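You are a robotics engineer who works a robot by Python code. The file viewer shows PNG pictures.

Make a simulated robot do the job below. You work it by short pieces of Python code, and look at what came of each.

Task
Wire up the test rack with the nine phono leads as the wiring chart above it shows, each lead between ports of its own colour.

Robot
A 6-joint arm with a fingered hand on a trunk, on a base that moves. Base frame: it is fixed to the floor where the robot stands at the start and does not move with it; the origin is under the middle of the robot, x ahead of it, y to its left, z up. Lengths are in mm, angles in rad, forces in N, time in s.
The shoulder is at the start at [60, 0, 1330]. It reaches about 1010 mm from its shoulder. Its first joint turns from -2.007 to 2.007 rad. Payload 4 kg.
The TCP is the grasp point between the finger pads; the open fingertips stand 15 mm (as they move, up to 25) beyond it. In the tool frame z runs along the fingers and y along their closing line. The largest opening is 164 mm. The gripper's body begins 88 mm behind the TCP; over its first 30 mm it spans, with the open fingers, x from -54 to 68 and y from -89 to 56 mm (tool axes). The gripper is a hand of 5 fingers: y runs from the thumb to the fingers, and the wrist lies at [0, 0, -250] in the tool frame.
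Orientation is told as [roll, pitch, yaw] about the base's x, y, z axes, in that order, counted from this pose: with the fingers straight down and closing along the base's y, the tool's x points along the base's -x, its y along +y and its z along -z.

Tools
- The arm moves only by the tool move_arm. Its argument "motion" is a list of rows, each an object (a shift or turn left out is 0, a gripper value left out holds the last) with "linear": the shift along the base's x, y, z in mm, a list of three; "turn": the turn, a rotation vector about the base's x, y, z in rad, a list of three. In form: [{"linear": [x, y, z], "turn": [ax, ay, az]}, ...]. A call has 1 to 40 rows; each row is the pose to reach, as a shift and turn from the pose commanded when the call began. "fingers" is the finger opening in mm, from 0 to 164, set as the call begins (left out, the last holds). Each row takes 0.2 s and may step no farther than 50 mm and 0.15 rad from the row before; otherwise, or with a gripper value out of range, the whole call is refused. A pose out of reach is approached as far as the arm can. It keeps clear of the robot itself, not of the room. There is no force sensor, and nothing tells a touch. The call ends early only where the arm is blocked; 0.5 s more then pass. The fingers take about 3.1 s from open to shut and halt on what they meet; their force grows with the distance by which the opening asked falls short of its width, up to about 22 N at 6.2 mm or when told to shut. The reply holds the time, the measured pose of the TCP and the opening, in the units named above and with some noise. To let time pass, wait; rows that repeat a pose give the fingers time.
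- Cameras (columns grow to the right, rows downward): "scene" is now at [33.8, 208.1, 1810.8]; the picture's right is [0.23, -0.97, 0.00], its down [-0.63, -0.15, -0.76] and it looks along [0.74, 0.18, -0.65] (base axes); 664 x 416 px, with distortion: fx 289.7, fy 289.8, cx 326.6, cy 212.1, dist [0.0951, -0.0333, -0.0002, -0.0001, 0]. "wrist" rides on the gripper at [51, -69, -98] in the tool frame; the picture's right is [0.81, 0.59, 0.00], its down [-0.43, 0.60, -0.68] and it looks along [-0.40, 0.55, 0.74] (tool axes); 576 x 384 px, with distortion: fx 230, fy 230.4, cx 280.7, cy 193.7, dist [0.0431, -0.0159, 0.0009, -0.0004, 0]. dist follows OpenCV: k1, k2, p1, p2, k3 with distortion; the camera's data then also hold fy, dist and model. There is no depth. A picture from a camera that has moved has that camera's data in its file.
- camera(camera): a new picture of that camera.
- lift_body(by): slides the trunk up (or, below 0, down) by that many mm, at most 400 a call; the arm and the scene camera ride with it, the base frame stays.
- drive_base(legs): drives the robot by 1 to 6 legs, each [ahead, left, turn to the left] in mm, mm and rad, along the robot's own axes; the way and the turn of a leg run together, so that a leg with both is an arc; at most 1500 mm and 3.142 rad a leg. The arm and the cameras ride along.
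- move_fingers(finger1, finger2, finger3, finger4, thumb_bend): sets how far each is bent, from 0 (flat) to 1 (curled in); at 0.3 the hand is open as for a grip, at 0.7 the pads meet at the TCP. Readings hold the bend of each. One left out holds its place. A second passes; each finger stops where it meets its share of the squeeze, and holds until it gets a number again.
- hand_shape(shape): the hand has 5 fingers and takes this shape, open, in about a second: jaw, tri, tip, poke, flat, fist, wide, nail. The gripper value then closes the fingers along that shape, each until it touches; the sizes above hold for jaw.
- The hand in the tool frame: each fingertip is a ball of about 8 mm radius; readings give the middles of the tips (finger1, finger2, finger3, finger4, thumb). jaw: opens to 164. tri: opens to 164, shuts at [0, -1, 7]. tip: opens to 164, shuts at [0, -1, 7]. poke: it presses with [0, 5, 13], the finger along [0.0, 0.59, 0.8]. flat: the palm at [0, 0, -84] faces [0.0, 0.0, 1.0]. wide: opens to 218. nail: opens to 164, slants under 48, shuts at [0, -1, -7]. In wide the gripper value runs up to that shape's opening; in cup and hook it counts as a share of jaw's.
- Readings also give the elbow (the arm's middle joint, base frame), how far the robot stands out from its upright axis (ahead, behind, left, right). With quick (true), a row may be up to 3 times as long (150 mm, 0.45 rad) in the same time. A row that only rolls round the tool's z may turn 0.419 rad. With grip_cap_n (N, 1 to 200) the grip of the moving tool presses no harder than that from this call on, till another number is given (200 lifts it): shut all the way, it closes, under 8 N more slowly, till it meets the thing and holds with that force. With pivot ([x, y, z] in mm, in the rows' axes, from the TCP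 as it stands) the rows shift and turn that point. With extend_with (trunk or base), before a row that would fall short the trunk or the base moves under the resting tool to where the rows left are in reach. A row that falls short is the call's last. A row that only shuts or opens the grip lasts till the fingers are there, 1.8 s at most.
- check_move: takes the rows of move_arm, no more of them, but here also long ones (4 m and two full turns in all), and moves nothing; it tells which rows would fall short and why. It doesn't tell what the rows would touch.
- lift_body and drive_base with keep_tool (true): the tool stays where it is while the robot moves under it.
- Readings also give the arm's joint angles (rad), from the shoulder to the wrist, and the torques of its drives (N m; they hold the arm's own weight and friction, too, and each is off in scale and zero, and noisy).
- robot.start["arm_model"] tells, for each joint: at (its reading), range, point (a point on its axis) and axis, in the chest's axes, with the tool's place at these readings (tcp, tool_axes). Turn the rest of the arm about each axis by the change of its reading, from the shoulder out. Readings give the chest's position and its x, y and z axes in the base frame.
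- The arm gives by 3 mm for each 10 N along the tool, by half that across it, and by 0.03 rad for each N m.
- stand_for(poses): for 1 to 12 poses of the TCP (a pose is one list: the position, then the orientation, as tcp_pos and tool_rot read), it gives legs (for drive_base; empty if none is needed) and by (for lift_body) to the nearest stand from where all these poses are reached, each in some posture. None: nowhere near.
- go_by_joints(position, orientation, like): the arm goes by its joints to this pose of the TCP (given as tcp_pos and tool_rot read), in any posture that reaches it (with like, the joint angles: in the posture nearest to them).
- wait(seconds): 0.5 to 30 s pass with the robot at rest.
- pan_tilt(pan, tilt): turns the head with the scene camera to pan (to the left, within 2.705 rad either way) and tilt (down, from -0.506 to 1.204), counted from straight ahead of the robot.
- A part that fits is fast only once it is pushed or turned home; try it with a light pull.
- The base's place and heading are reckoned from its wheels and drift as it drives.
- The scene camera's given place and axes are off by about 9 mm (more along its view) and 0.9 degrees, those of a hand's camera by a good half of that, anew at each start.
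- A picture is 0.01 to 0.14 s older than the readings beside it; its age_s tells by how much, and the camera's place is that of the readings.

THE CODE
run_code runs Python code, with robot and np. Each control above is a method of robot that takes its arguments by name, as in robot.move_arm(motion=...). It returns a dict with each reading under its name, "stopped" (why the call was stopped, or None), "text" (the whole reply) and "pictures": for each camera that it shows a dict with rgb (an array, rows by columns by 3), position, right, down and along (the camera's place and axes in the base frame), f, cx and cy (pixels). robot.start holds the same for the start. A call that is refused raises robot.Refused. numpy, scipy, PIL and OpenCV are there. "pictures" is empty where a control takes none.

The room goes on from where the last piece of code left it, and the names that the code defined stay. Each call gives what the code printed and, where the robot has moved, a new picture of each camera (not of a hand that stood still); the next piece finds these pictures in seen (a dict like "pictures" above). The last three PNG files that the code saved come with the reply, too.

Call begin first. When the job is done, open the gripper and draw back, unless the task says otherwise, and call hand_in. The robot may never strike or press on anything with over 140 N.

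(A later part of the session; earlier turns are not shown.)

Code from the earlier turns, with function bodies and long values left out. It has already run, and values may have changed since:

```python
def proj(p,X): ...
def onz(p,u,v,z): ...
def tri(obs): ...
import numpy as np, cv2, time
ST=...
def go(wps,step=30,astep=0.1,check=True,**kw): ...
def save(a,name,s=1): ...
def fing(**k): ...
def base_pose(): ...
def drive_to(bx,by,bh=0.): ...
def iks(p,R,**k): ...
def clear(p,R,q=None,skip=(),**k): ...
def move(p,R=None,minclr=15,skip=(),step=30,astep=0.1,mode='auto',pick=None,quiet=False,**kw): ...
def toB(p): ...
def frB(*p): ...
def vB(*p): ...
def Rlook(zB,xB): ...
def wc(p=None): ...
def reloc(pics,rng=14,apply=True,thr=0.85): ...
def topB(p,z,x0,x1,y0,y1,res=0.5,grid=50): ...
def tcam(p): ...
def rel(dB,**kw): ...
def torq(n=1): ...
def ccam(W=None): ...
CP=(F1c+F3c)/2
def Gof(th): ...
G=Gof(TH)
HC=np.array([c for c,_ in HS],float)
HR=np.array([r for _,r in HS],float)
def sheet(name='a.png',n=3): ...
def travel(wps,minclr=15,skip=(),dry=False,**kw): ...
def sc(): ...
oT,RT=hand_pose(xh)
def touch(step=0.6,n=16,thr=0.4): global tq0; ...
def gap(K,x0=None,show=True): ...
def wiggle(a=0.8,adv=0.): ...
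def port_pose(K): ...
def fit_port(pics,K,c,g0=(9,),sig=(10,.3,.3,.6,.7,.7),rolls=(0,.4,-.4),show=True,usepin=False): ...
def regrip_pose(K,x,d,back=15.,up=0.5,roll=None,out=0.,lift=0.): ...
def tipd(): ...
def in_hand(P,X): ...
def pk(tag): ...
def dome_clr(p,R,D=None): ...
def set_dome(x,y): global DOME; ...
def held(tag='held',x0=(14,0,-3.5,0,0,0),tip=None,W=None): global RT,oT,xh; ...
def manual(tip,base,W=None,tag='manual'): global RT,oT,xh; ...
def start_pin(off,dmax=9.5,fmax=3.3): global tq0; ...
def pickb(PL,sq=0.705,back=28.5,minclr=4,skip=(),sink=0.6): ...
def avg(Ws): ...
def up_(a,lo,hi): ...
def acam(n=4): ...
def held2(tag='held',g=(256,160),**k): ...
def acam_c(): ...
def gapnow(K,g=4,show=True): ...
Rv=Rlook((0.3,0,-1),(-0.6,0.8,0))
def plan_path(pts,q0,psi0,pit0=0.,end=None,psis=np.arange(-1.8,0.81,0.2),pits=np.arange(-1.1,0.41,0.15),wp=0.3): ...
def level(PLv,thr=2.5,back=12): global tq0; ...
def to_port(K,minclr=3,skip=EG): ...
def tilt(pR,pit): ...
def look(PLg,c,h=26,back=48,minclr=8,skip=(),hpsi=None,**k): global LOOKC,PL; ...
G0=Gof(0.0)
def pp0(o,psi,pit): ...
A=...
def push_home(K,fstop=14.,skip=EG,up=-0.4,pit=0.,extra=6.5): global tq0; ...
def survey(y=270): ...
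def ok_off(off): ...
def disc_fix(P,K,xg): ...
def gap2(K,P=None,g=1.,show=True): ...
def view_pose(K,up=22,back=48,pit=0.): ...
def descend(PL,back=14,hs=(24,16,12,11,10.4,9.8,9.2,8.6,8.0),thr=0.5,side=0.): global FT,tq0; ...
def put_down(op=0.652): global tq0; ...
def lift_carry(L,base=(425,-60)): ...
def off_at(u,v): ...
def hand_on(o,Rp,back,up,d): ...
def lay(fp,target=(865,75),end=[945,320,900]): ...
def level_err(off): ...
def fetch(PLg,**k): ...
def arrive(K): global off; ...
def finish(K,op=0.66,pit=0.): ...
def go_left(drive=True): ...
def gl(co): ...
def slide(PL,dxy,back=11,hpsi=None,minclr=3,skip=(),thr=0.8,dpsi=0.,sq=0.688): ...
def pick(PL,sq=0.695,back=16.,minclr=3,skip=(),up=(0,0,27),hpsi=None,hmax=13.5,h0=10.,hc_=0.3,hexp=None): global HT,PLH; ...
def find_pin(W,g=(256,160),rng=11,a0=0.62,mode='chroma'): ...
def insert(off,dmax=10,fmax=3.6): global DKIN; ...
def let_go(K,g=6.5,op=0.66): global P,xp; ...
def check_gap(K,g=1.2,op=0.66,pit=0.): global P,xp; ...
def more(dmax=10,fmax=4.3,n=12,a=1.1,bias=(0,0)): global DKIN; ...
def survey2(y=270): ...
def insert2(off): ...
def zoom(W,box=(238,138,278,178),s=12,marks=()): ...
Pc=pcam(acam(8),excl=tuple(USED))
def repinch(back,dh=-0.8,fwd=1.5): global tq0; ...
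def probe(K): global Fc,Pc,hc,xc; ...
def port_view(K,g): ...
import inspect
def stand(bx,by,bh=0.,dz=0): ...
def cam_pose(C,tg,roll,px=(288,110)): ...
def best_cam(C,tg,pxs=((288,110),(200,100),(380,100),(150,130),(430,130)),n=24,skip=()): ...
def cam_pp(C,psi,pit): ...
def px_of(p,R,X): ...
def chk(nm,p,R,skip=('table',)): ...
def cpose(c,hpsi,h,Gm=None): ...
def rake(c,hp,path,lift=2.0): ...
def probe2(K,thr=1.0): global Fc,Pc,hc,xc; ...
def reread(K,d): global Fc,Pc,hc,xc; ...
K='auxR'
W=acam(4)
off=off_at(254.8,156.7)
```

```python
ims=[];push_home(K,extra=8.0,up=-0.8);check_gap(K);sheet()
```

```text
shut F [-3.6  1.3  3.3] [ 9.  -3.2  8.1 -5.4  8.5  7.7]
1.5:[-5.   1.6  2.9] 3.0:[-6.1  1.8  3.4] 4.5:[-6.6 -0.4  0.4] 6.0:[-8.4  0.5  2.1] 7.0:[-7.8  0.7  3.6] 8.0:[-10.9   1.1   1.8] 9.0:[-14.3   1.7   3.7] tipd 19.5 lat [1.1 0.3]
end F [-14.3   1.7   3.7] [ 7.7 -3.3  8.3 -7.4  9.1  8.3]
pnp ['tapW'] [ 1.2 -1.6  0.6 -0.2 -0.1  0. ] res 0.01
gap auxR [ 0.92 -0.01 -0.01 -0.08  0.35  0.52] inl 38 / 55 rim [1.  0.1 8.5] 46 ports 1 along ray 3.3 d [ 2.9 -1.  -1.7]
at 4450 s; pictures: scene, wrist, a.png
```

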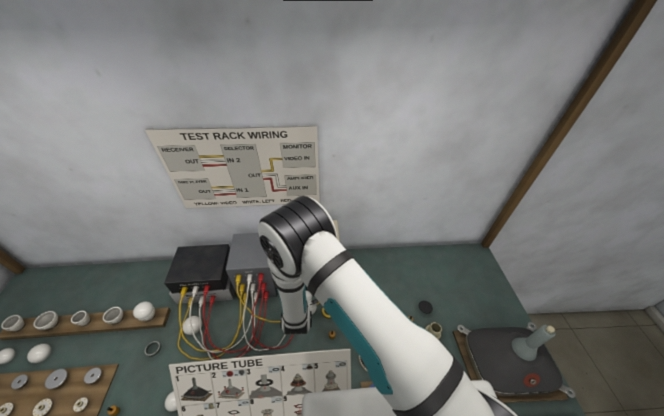

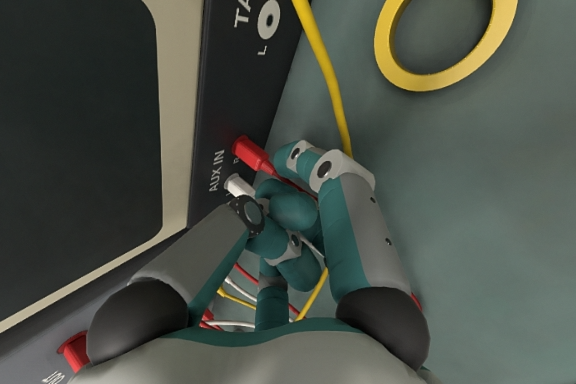

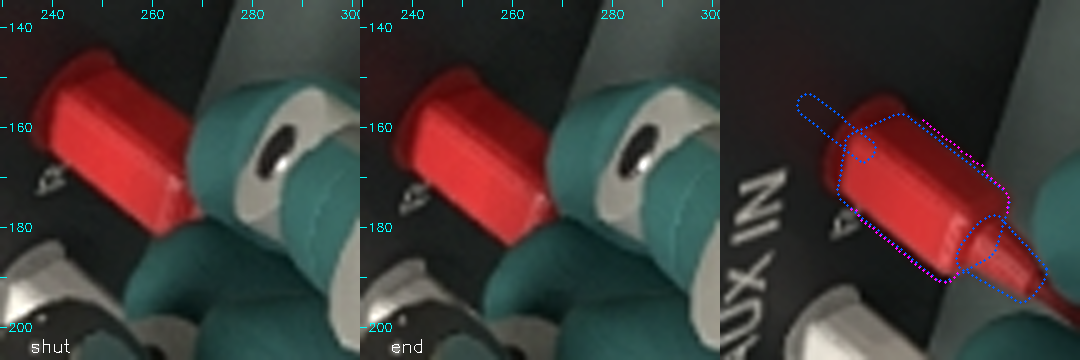

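```python
ims=[];rel([0,0,45]);rel([-10,0,80])
def graze(C,psi=0.3,pit=-0.55):
    p,R=cam_pp(C,psi,pit);move(p+vB(-20,0,30),R,minclr=15,quiet=True);move(p,R,minclr=12,step=10,quiet=True);return ccam(acam(10))
move(*cam_pp((940,40,1110),0.0,-0.55),minclr=15)
Wa=graze((986,50,1055))
A=topB(Wa,794.5+6,945,1000,40,150,0.1,5)
Wb=graze((986,110,1055))
save(A,'z.png');save(topB(Wb,858.6+6,945,1000,170,290,0.1,5),'b.png');save(topB(Wb,798.6+6,945,1000,170,290,0.1,5),'c.png')
```

```text
move [ 925.6  132.4 1002.9] {'err': 0, 'step': 0, 'clr': (22.2, 'mon', 10), 'q': array([-0.617,  0.649,  1.869, -0.128,  0.535, -1.776]), 'joint': True}
Traceback (most recent call last):
  File "code354", line 5, in <module>
    Wa=graze((986,50,1055))
  File "code354", line 3, in graze
    p,R=cam_pp(C,psi,pit);move(p+vB(-20,0,30),R,minclr=15,quiet=True);move(p,R,minclr=12,step=10,quiet=True);return ccam(acam(10))
                                                                      ~~~~^^^^^^^^^^^^^^^^^^^^^^^^^^^^^^^^^^
RuntimeError: refused {'err': 0.0, 'step': 0.03, 'clr': (10.0, 'mon', 6), 'q': array([-0.584,  0.792,  1.794, -0.074,  0.447, -2.152])}
at 4457 s; pictures: scene, wrist
```

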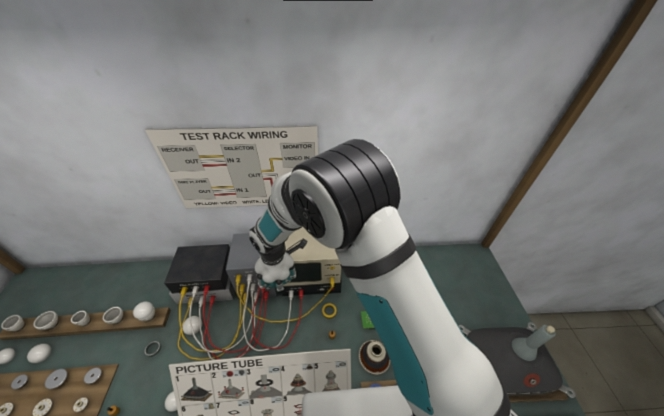

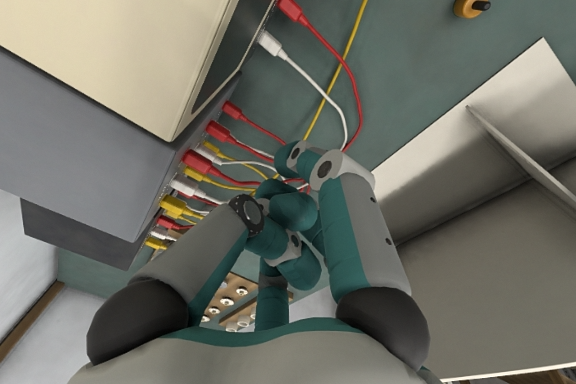

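```python
Wa=graze((986,10,1082))
A=topB(Wa,794.5+6,945,1000,40,150,0.1,5)
Wb=graze((986,90,1082))
save(A,'z.png');save(topB(Wb,858.6+6,945,1000,170,290,0.1,5),'b.png');save(topB(Wb,798.6+6,945,1000,170,290,0.1,5),'c.png')
```

```text
at 4461 s; pictures: scene, wrist, z.png, b.png, c.png
```

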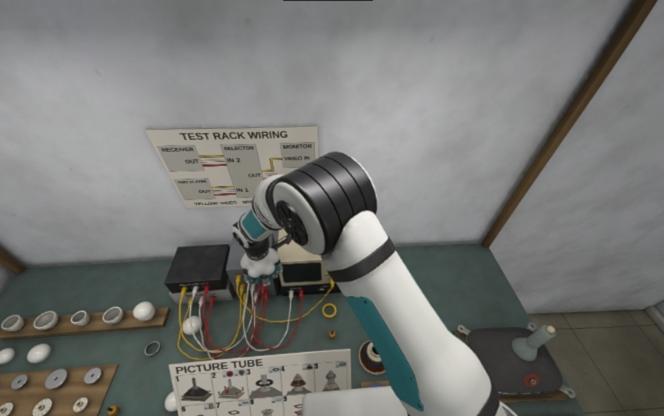

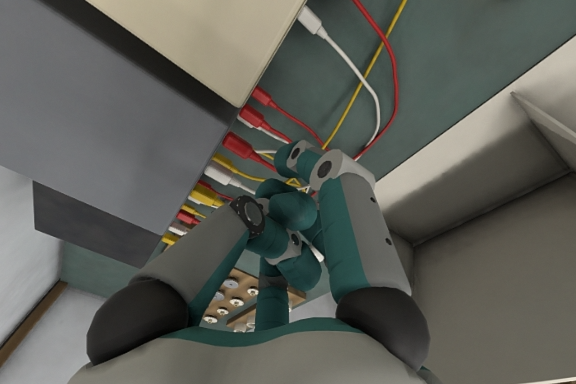

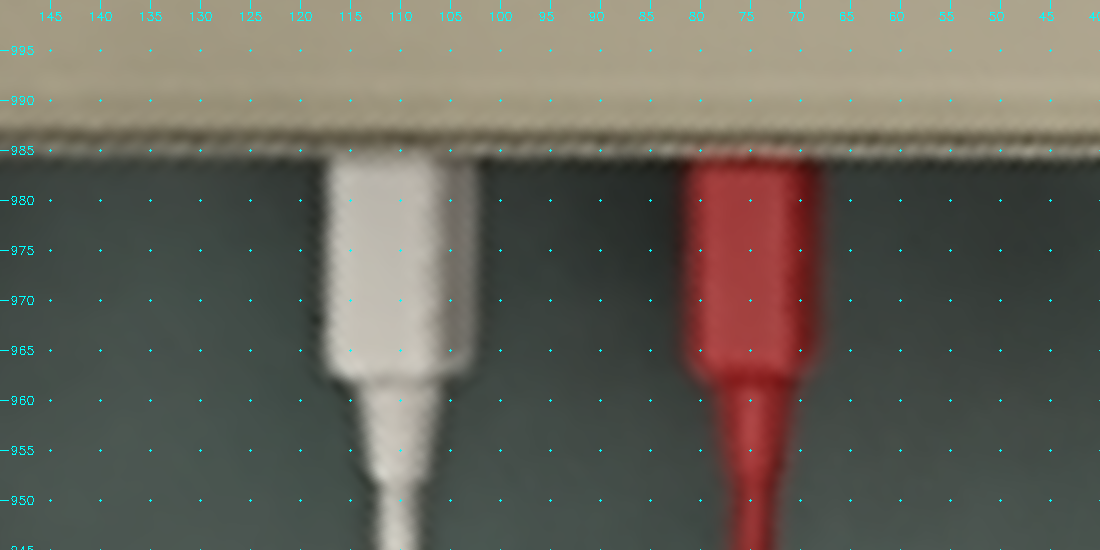

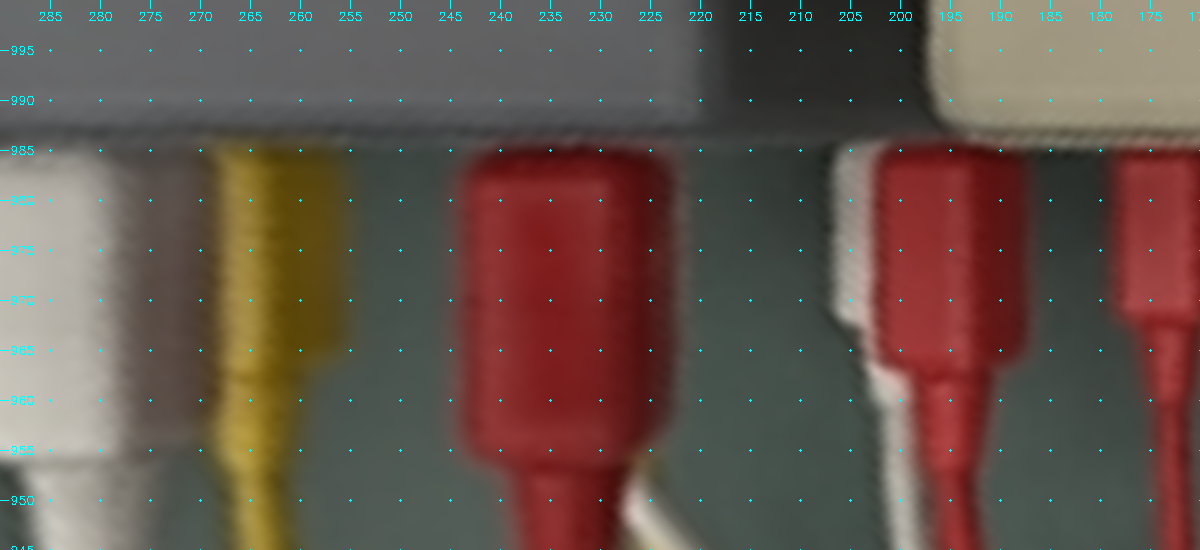

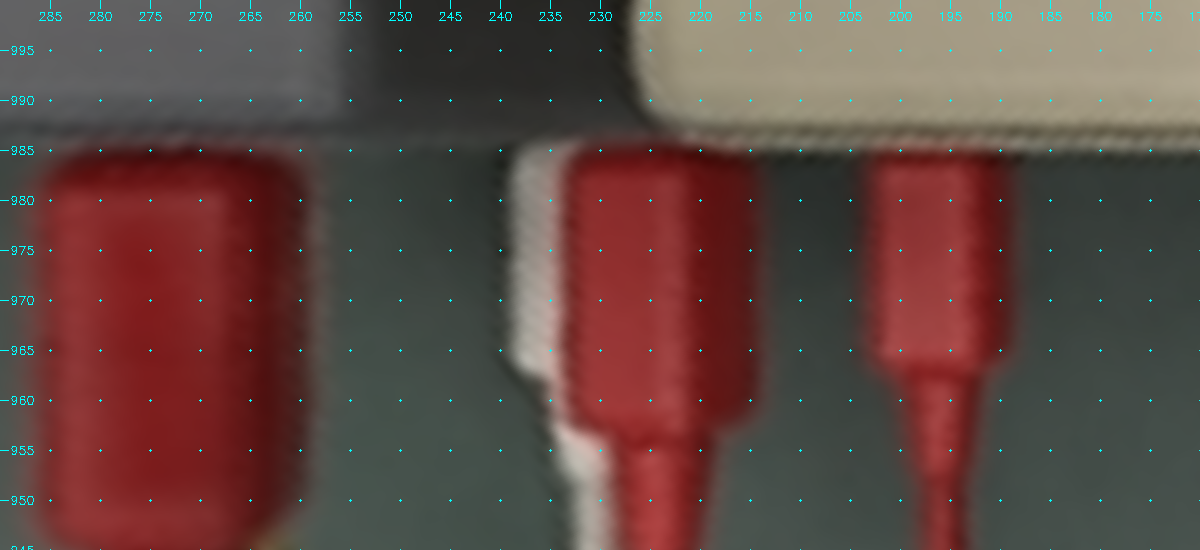

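```python
Wb=graze((986,205,1075))
save(np.vstack([topB(Wb,858.6+6,950,995,180,300,0.11,5),topB(Wb,798.6+6,950,995,180,300,0.11,5)]),'b.png')
rel([-40,0,70]);move(frB(880,120,1120),Rv,minclr=20)
drive_to(425,200,0)
move(frB(900,150,1060),Rv,minclr=10);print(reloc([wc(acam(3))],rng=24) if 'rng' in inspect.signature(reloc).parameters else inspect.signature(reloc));print(base_pose())
```

```text
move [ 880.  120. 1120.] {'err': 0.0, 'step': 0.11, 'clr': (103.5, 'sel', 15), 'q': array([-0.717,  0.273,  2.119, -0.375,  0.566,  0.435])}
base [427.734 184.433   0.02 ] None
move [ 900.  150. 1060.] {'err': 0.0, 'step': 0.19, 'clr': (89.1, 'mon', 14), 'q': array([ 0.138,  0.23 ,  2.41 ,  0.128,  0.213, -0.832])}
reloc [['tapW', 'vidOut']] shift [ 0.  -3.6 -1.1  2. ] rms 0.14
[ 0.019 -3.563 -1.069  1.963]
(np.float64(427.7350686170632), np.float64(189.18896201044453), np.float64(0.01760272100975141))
at 4476 s; pictures: scene, wrist, b.png
```

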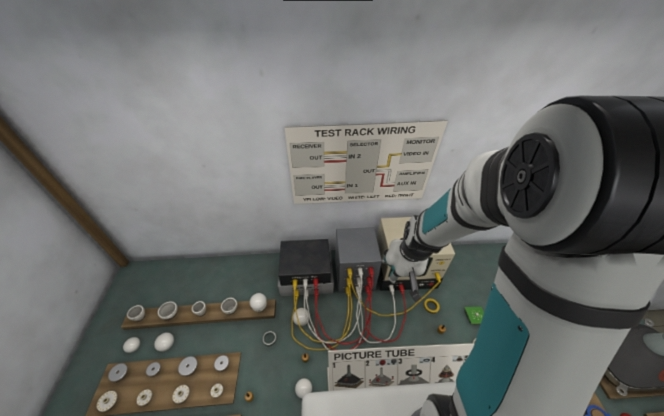

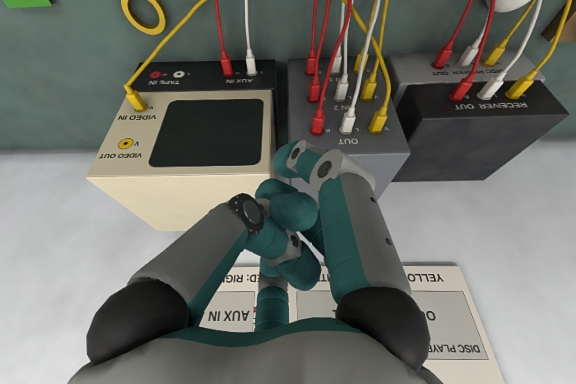

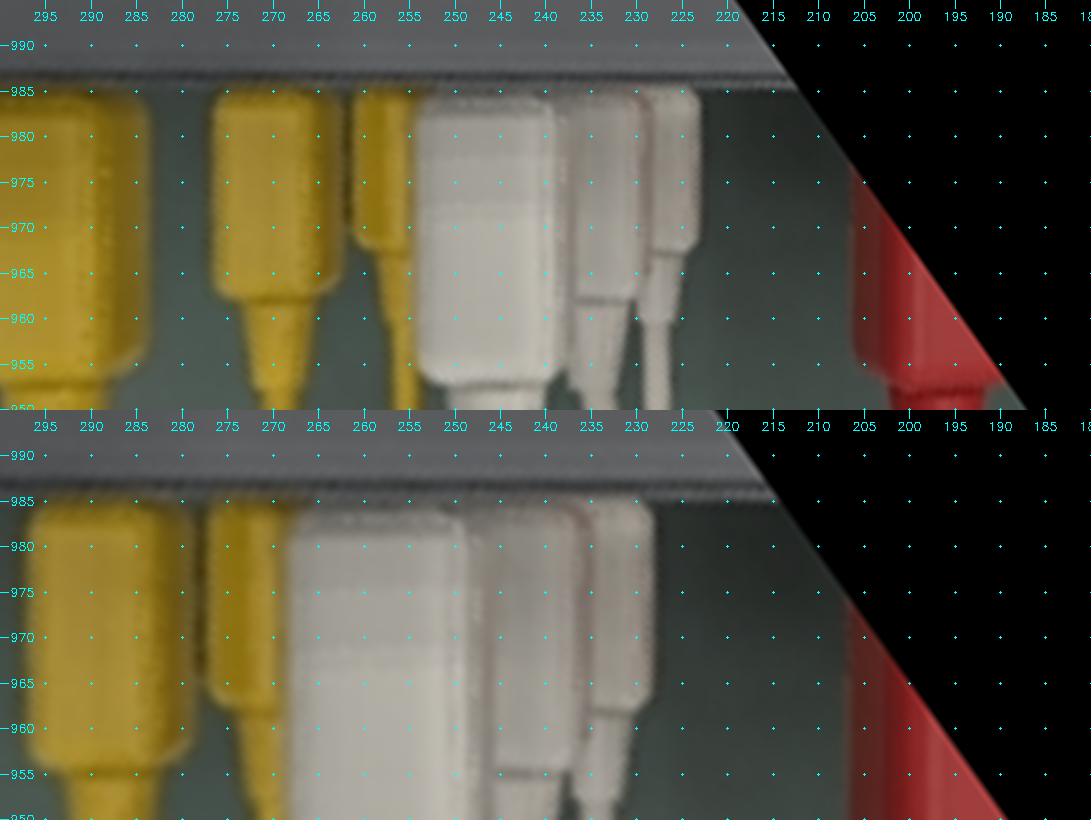

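```python
move(frB(890,380,1080),Rv,minclr=15)
Wl=graze((985,345,1040))
save(np.vstack([topB(Wl,866+6,950,998,360,480,0.11,5),topB(Wl,795.4+6,950,998,360,480,0.11,5)]),'b.png')
Wl2=graze((985,385,1025))
save(np.vstack([topB(Wl2,866+6,950,998,360,480,0.11,5),topB(Wl2,795.4+6,950,998,360,480,0.11,5)]),'c.png')
```

```text
move [ 890.  380. 1080.] {'err': 0.0, 'step': 0.24, 'clr': (99.3, 'mon', 14), 'q': array([-0.493,  0.254,  2.298, -0.425,  0.368,  0.301])}
at 4487 s; pictures: scene, wrist, b.png, c.png
```

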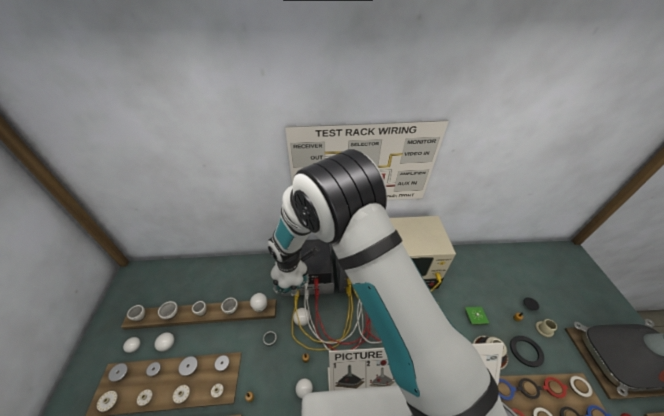

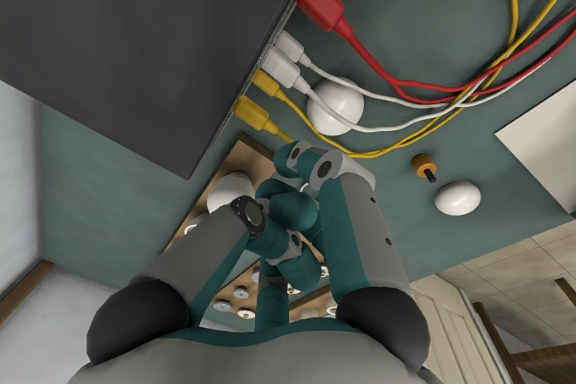

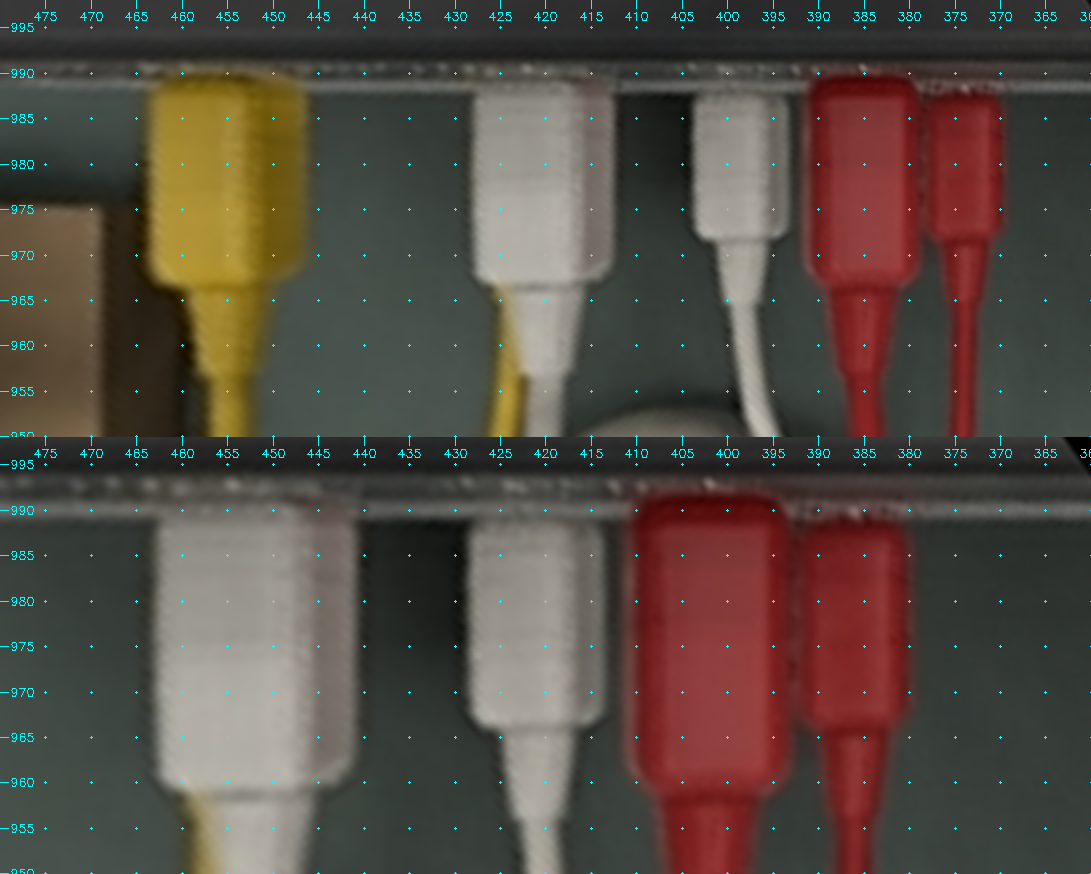

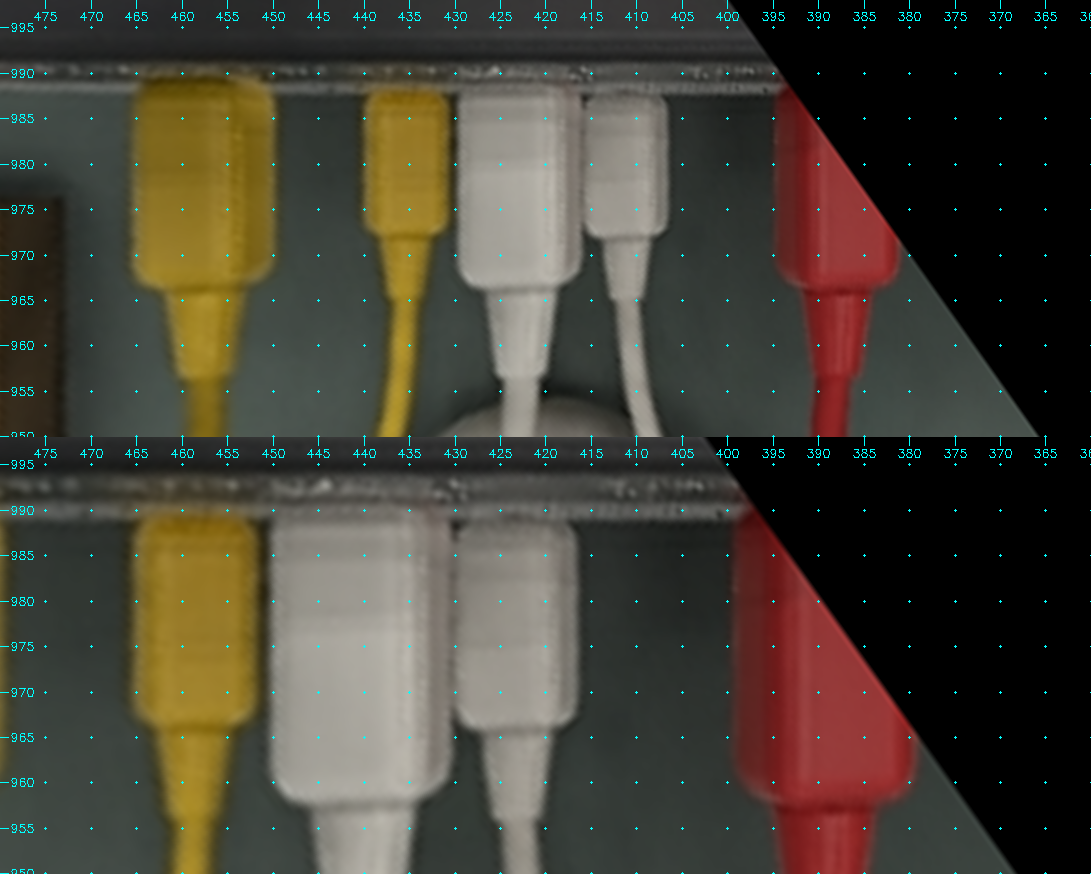

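```python
rel([-30,0,60])
move(frB(850,430,1060),Rlook((-0.35,0,-1),(-0.6,0.8,0)),minclr=15)
W=ccam(acam(4));print(toB(W['position']));save(topB(W,761,660,960,320,560,0.25,20),'b.png')
```

```text
move [ 850.  430. 1060.] {'err': 0.0, 'step': 0.11, 'clr': (95.8, 'left', 15), 'q': array([-0.461,  0.548,  1.902,  0.184,  1.   , -0.26 ])}
[ 793.999  434.612 1190.594]
at 4493 s; pictures: scene, wrist, b.png
```

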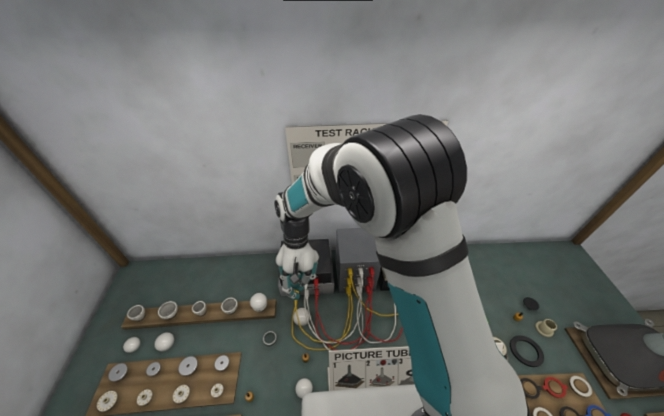

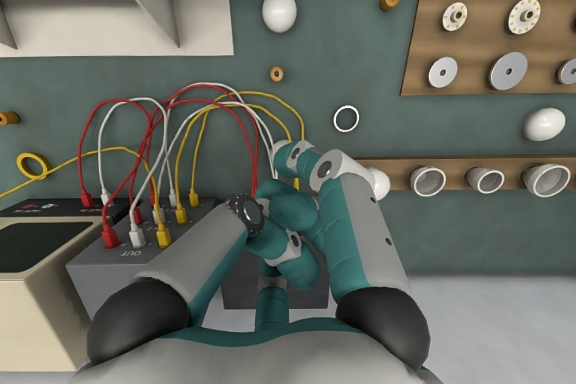

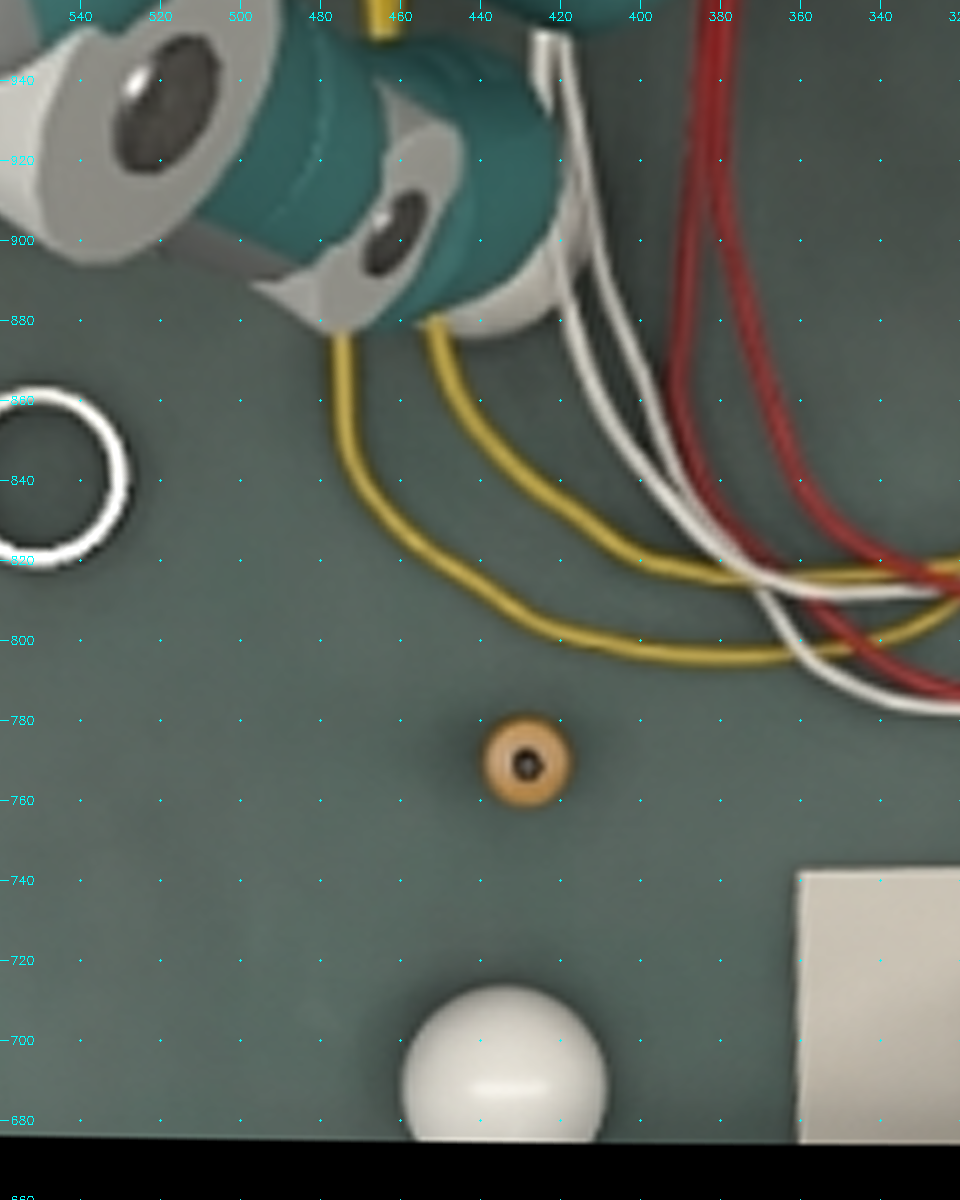

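```python
print(np.c_[(HC-CP)@G0,HR].round())
kc=np.array([770,428.5])
for th_ in (15,25,32,38):
  for hp in (-0.26,-0.5,-0.8):
    Gm=Gof(np.radians(th_));c_=kc-22*np.array([np.cos(hp),np.sin(hp)]);p,R=cpose(c_,hp,12,Gm)
    s=[q for q in iks(p,R) if q[4]>0]
    C_=toB((p+HC@R.T)) if False else np.array([toB(p+R@h_) for h_ in HC])
    dz=np.clip(C_[:,2],783,806);ds=np.sqrt((C_[:,0]-kc[0])**2+(C_[:,1]-kc[1])**2+(C_[:,2]-dz)**2)-HR-4
    print(th_,hp,'stem clr',ds.min().round(1),ds.argmin(),[(q.round(2),clear(p,R,q,skip=('table','knob'))) for q in s])
```

```text
[[  5.   0. 114.  58.]
 [  5.   0. 166.  45.]
 [  5.   0. 212.  45.]
 [  5.   0. 256.  58.]
 [ 32. -80. 112.  22.]
 [ 23. -58. 134.  18.]
 [ 27. -16.  46.  12.]
 [-33.  -0.  42.  10.]
 [ -8.  42.  42.  10.]
 [ -9. -41.  42.  10.]
 [ 30.  18.  42.  10.]
 [ -5. -28.  18.   9.]
 [ -9.  -0.  26.   9.]
 [ -4.  27.  18.   9.]
 [ -1.  18.   0.   8.]
 [ -1. -18.   0.   8.]
 [ 10.   1.  14.   8.]]
15 -0.26 stem clr 4.0 16 [(array([-0.88,  1.1 ,  2.15, -2.3 ,  0.32,  0.96]), (-10.0, 'eggsm', 7))]
15 -0.5 stem clr 4.0 16 [(array([-0.89,  1.1 ,  2.11, -1.96,  0.28,  0.86]), (-13.4, 'sign', 4))]
15 -0.8 stem clr 4.0 16 [(array([-0.89,  1.1 ,  2.04, -1.45,  0.26,  0.64]), (-4.3, 'eggsm', 9))]
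25 -0.26 stem clr 7.0 16 [(array([-1.  ,  1.14,  2.16, -2.15,  0.51,  0.95]), (-17.8, 'sign', 4))]
25 -0.5 stem clr 7.0 16 [(array([-1.02,  1.14,  2.09, -1.79,  0.45,  0.83]), (-10.0, 'eggsm', 7))]
25 -0.8 stem clr 7.0 16 [(array([-1.  ,  1.15,  1.99, -1.31,  0.44,  0.62]), (-8.3, 'eggsm', 9))]
32 -0.26 stem clr 9.1 16 [(array([-1.09,  1.19,  2.14, -2.04,  0.62,  0.95]), (-21.0, 'sign', 4))]
32 -0.5 stem clr 9.1 16 [(array([-1.1 ,  1.18,  2.05, -1.68,  0.56,  0.81]), (-10.0, 'eggsm', 7))]
32 -0.8 stem clr 9.1 16 [(array([-1.07,  1.19,  1.94, -1.23,  0.56,  0.61]), (-10.0, 'eggsm', 9))]
38 -0.26 stem clr 11.0 16 [(array([-1.16,  1.24,  2.11, -1.95,  0.72,  0.95]), (-18.1, 'sign', 4))]
38 -0.5 stem clr 11.0 16 [(array([-1.16,  1.23,  2.02, -1.59,  0.66,  0.8 ]), (-10.0, 'eggsm', 7))]
38 -0.8 stem clr 11.0 16 [(array([-1.13,  1.24,  1.88, -1.17,  0.67,  0.6 ]), (-10.0, 'eggsm', 9))]
at 4493 s; pictures: none, as the robot has not moved
```

```python
S0=robot.start['pictures']['scene'];print(S0['rgb'].shape)
save(np.hstack([topB(S0,770,620,1000,300,640,0.5,40),topB(sc(),770,620,1000,300,640,0.5,40)]),'b.png')
```

```text
(416, 664, 3)
at 4493 s; pictures: b.png
```

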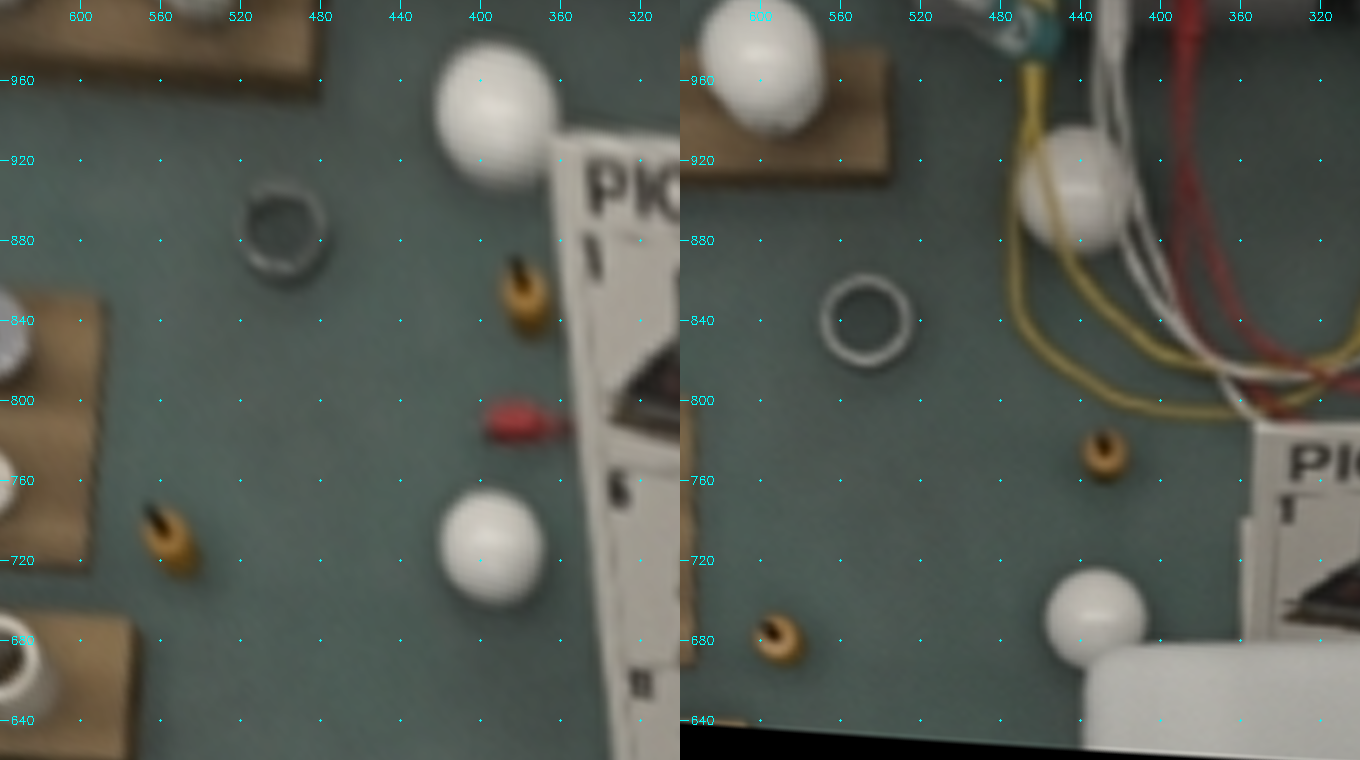

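```python
ims=[];GM=G0;fing(finger1=0.648,finger3=0.648)
hp=-3.14
chk('pinch',*cpose(kc,hp,39,G0),skip=('table','knob'))
travel([cpose((810,440),-2.3,260,G0),cpose((785,435),hp,150,G0),cpose((792,430),hp,75,G0)],minclr=12)
Wk1=ccam(acam(4));uv=proj(Wk1,frB([770,428.5,806]))[0];print(uv);u,v=uv.astype(int);z1=zoom(Wk1,(u-30,v-40,u+50,v+40),8,marks=[(uv,(0,255,0))])
rel([0,45,0],step=10)
Wk2=ccam(acam(4));uv=proj(Wk2,frB([770,428.5,806]))[0];print(uv);u,v=uv.astype(int);z2=zoom(Wk2,(u-30,v-40,u+50,v+40),8,marks=[(uv,(0,255,0))])
save(np.hstack([z1,z2]),'z.png')
```

```text
pinch [(array([-0.67,  1.  ,  2.12,  0.05,  0.02,  1.26]), (29.7, 'sign', 0))]
29 rows {'err': 0.1, 'step': 0.12, 'clr': (24.0, 'knob', 14), 'q': array([-0.639,  0.902,  2.134,  0.01 ,  0.104,  1.275])}
[250.683 152.842]
[238.462 195.975]
at 4501 s; pictures: scene, wrist, z.png
```

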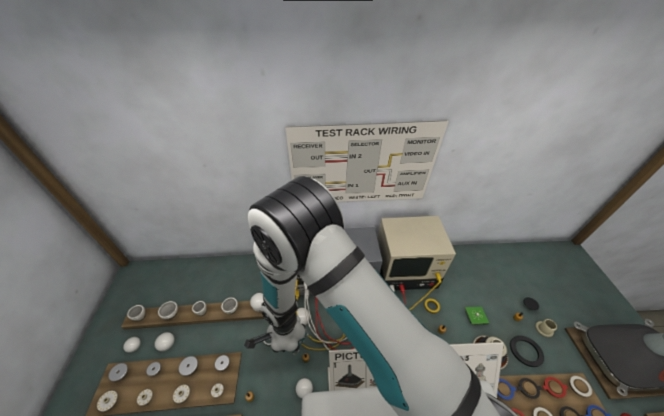

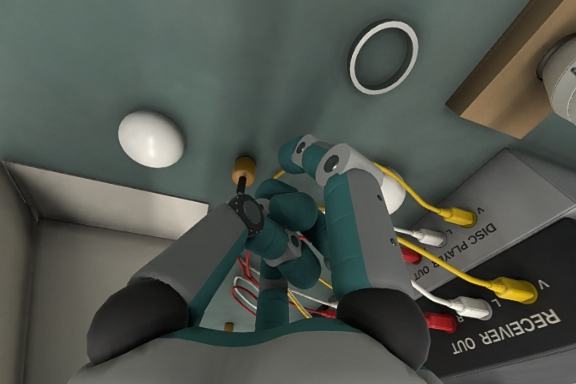

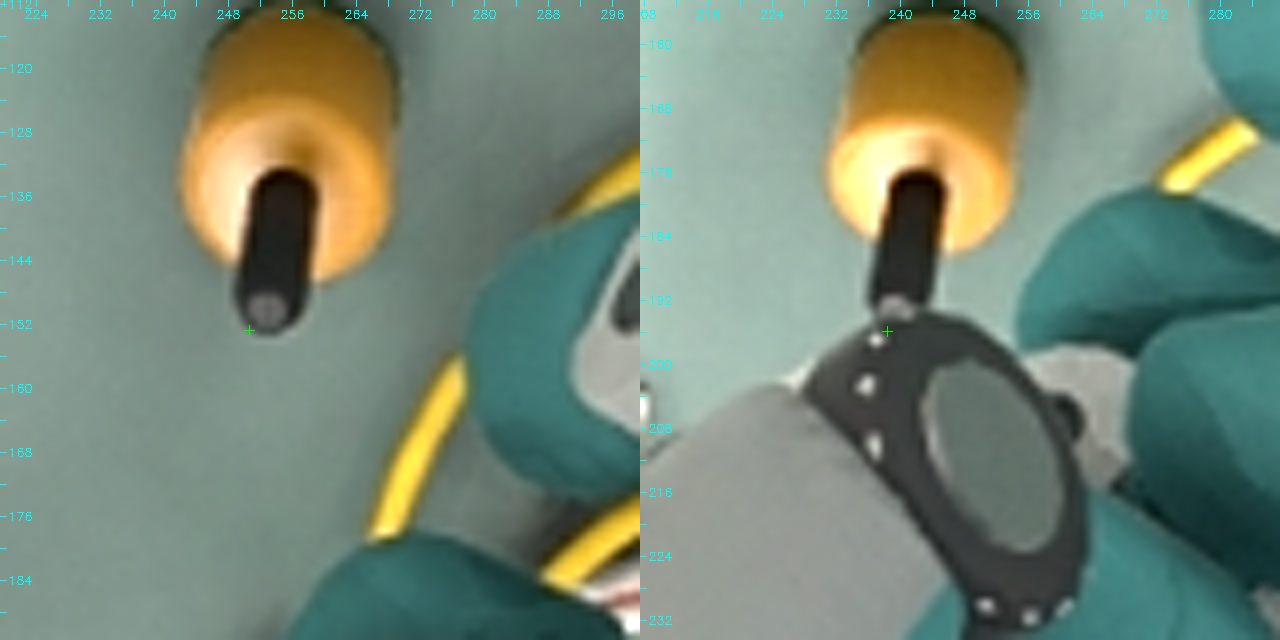

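```python
a,e=tri([(Wk1,252.8,150.1),(Wk2,239.4,193.5)]);b,e2=tri([(Wk1,255.5,135.5),(Wk2,242.5,177.8)]);print(toB(a),e,toB(b),e2)
G15=Gof(np.radians(15));GM=G15
st=toB(a);
for c_,h_ in ((st[:2],60),(st[:2],37),(st[:2]+[17,-2],42)): chk('p',*cpose(c_,hp,h_,G15),skip=('table','knob'))
move(*cpose(st[:2]+[18,0],hp,66,G15),minclr=8,step=10)
Wk3=ccam(acam(4));uv=proj(Wk3,a)[0];print(uv);u,v=uv.astype(int);save(zoom(Wk3,(u-30,v-40,u+50,v+40),8,marks=[(uv,(0,255,0)),(proj(Wk3,b)[0],(0,255,255))]),'z.png')
```

```text
[770.611 430.594 805.029] [0.4, 0.4] [770.9   430.735 784.394] [0.5, 0.5]
p [(array([-0.57,  0.99,  2.  ,  0.38,  0.4 ,  0.85]), (50.8, 'eggsm', 16)), (array([-0.57,  0.99,  2.  , -2.76, -0.4 , -2.29]), (50.8, 'eggsm', 16))]
p [(array([-0.57,  1.05,  1.96,  0.4 ,  0.38,  0.82]), (42.3, 'eggsm', 16)), (array([-0.57,  1.05,  1.96, -2.74, -0.38, -2.32]), (42.3, 'eggsm', 16))]
p [(array([-0.54,  1.05,  1.93,  0.35,  0.41,  0.85]), (53.0, 'egg', 7)), (array([-0.54,  1.05,  1.93, -2.79, -0.41, -2.3 ]), (53.0, 'egg', 7))]
move [785.9 430.6 833.5] {'err': 0.0, 'step': 0.22, 'clr': (14.2, 'knob', 14), 'q': array([-0.547,  0.984,  1.96 ,  0.334,  0.441,  0.872])}
[264.523 158.106]
at 4503 s; pictures: scene, wrist, z.png
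```

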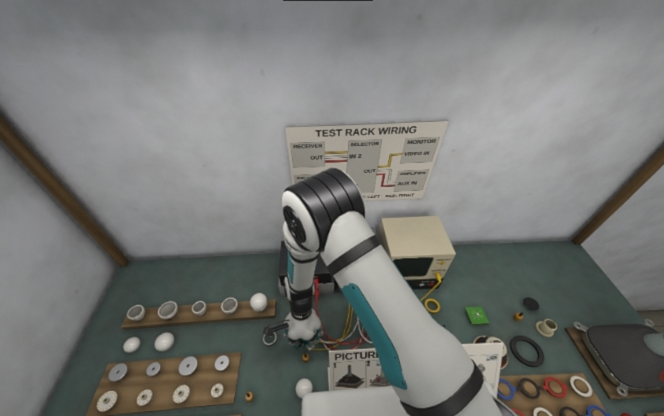

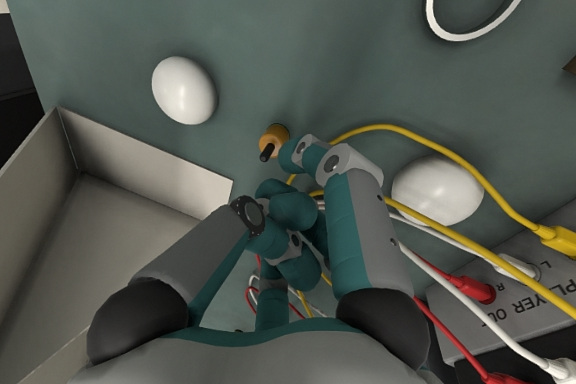

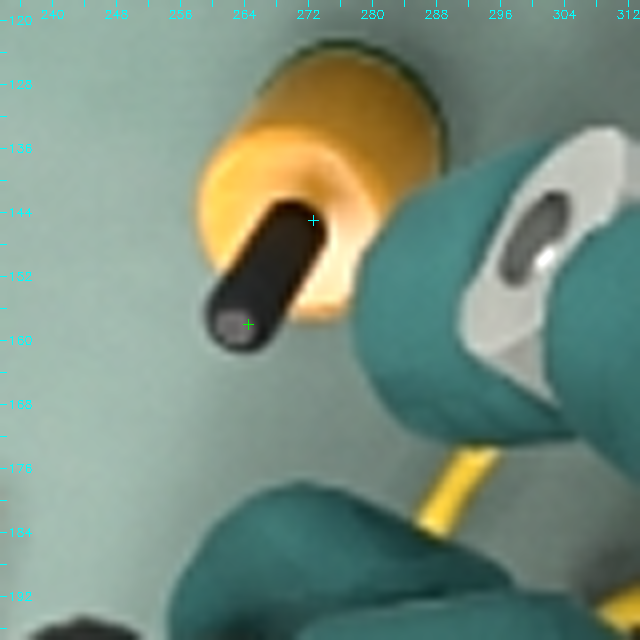

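```python
ims=[]
st=toB(onz(Wk3,262.5,158.3,805));print(st)
go([cpose(st[:2],hp,60,G15)],step=6);pk('60');tq0=torq(2)
go([cpose(st[:2],hp,50,G15)],step=4);torq();pk('50')
go([cpose(st[:2],hp,41,G15)],step=3);torq();W=pk('41');sheet()
Wc=ccam(W);print(proj(Wc,frB(st)),proj(tcam(W),[CP,ST.tips[0],ST.tips[2]]))
```

```text
[769.461 430.63  806.309]
60 F [-0.2 -1.3  4.7] [ 18.9  -5.3   7.1 -11.9  16.3   7. ]
50 F [-0.1  0.1 -0.6] [ 18.9  -5.3   7.1 -11.9  16.3   7. ]
41 F [-0.1  0.2 -0.1] [ 18.9  -5.3   7.1 -11.9  16.3   7. ]
[[278.66  190.161]] [[280.706 185.255]
 [294.006 163.262]
 [274.367 205.019]]
at 4508 s; pictures: scene, wrist, a.png
```

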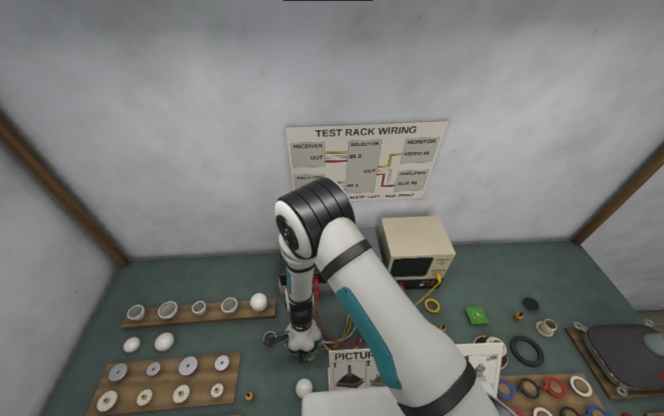

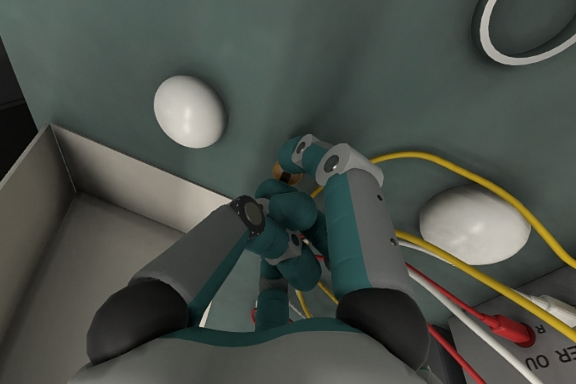

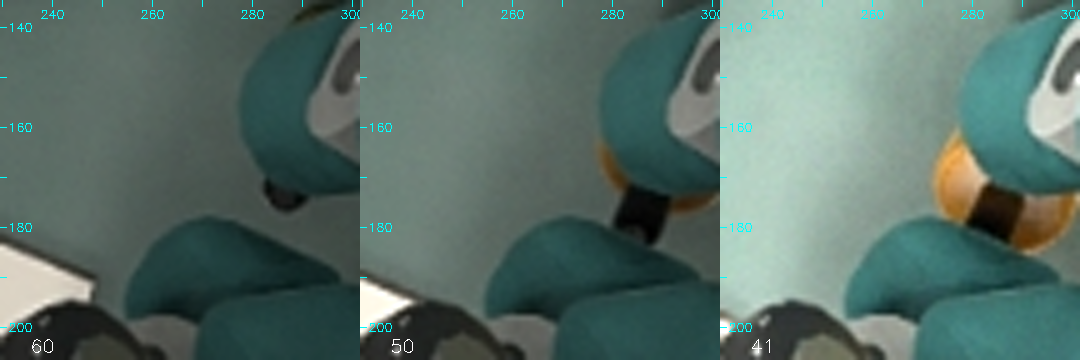

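```python
ims=[]
go([cpose(st[:2]+[0.4,0],hp,39.5,G15)],step=3)
fing(finger1=0.668,finger3=0.668);fing(finger1=0.682,finger3=0.682);pk('.682');fing(finger1=0.692,finger3=0.692);pk('.692');fing(finger1=0.702,finger3=0.702);pk('.702');print(tipd())
rel([0,0,3],step=2);torq();pk('up');print(tipd());sheet(n=4)
```

```text
.682 F [-0.2  0.4 -0.4] [10.7 -2.7  7.  -7.7  8.9  6.9]
.692 F [ 0.   0.1 -0.2] [ 9.7 -2.1  6.  -6.1  8.   6. ]
.702 F [ 0.2 -0.7  1.3] [13.5 -0.9  9.1 -5.7  9.1  7.5]
21.707141681944215
up F [0.  0.1 0.5] [ 8.  -3.1  5.9 -4.1  7.   6.9]
15.793036440152983
at 4515 s; pictures: scene, wrist, a.png
```

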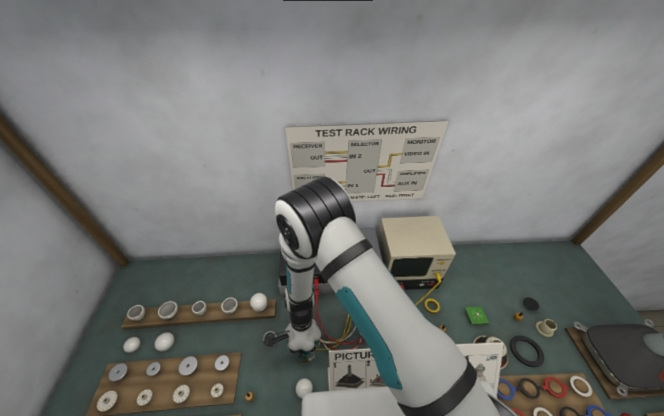

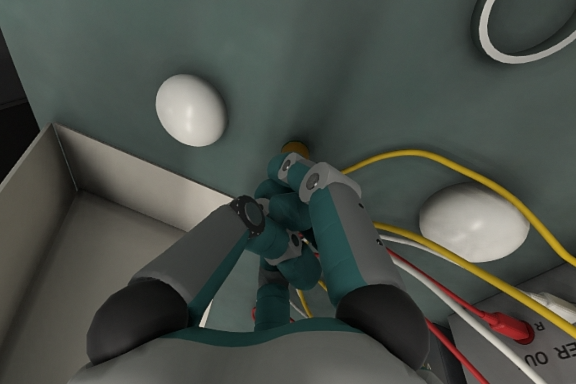

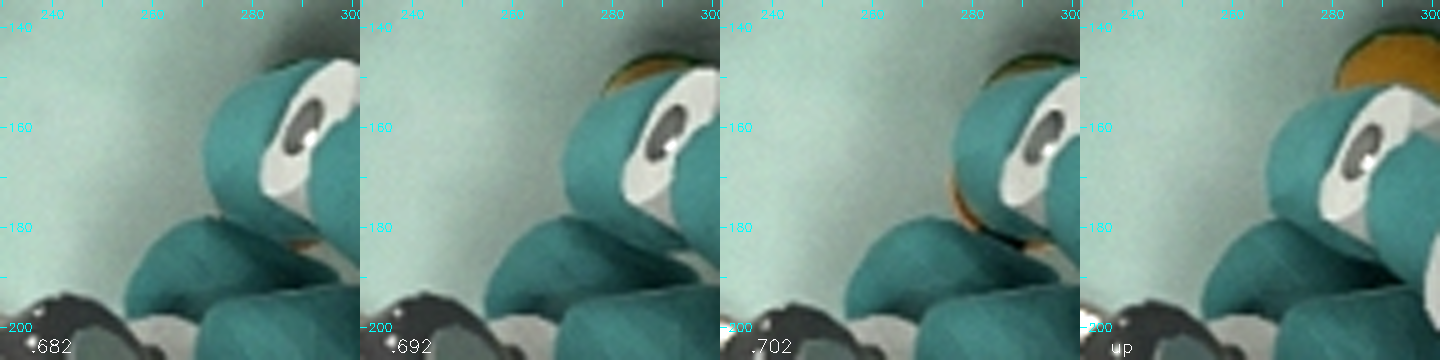

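```python
ims=[]
rel([0,0,6],step=2);pk('+6');rel([0,0,20],step=4);fing(finger1=0.648,finger3=0.648)
rel([18,0,0],step=8);Wk3=ccam(acam(4));uv=proj(Wk3,a)[0];u,v=uv.astype(int);save(zoom(Wk3,(u-30,v-45,u+50,v+35),8,marks=[(uv,(0,255,0)),(proj(Wk3,b)[0],(0,255,255))]),'z.png')
```

```text
+6 F [-0.   0.4 -0.1] [ 8.  -3.1  5.9 -4.1  7.   6.9]
at 4519 s; pictures: scene, wrist, z.png
```

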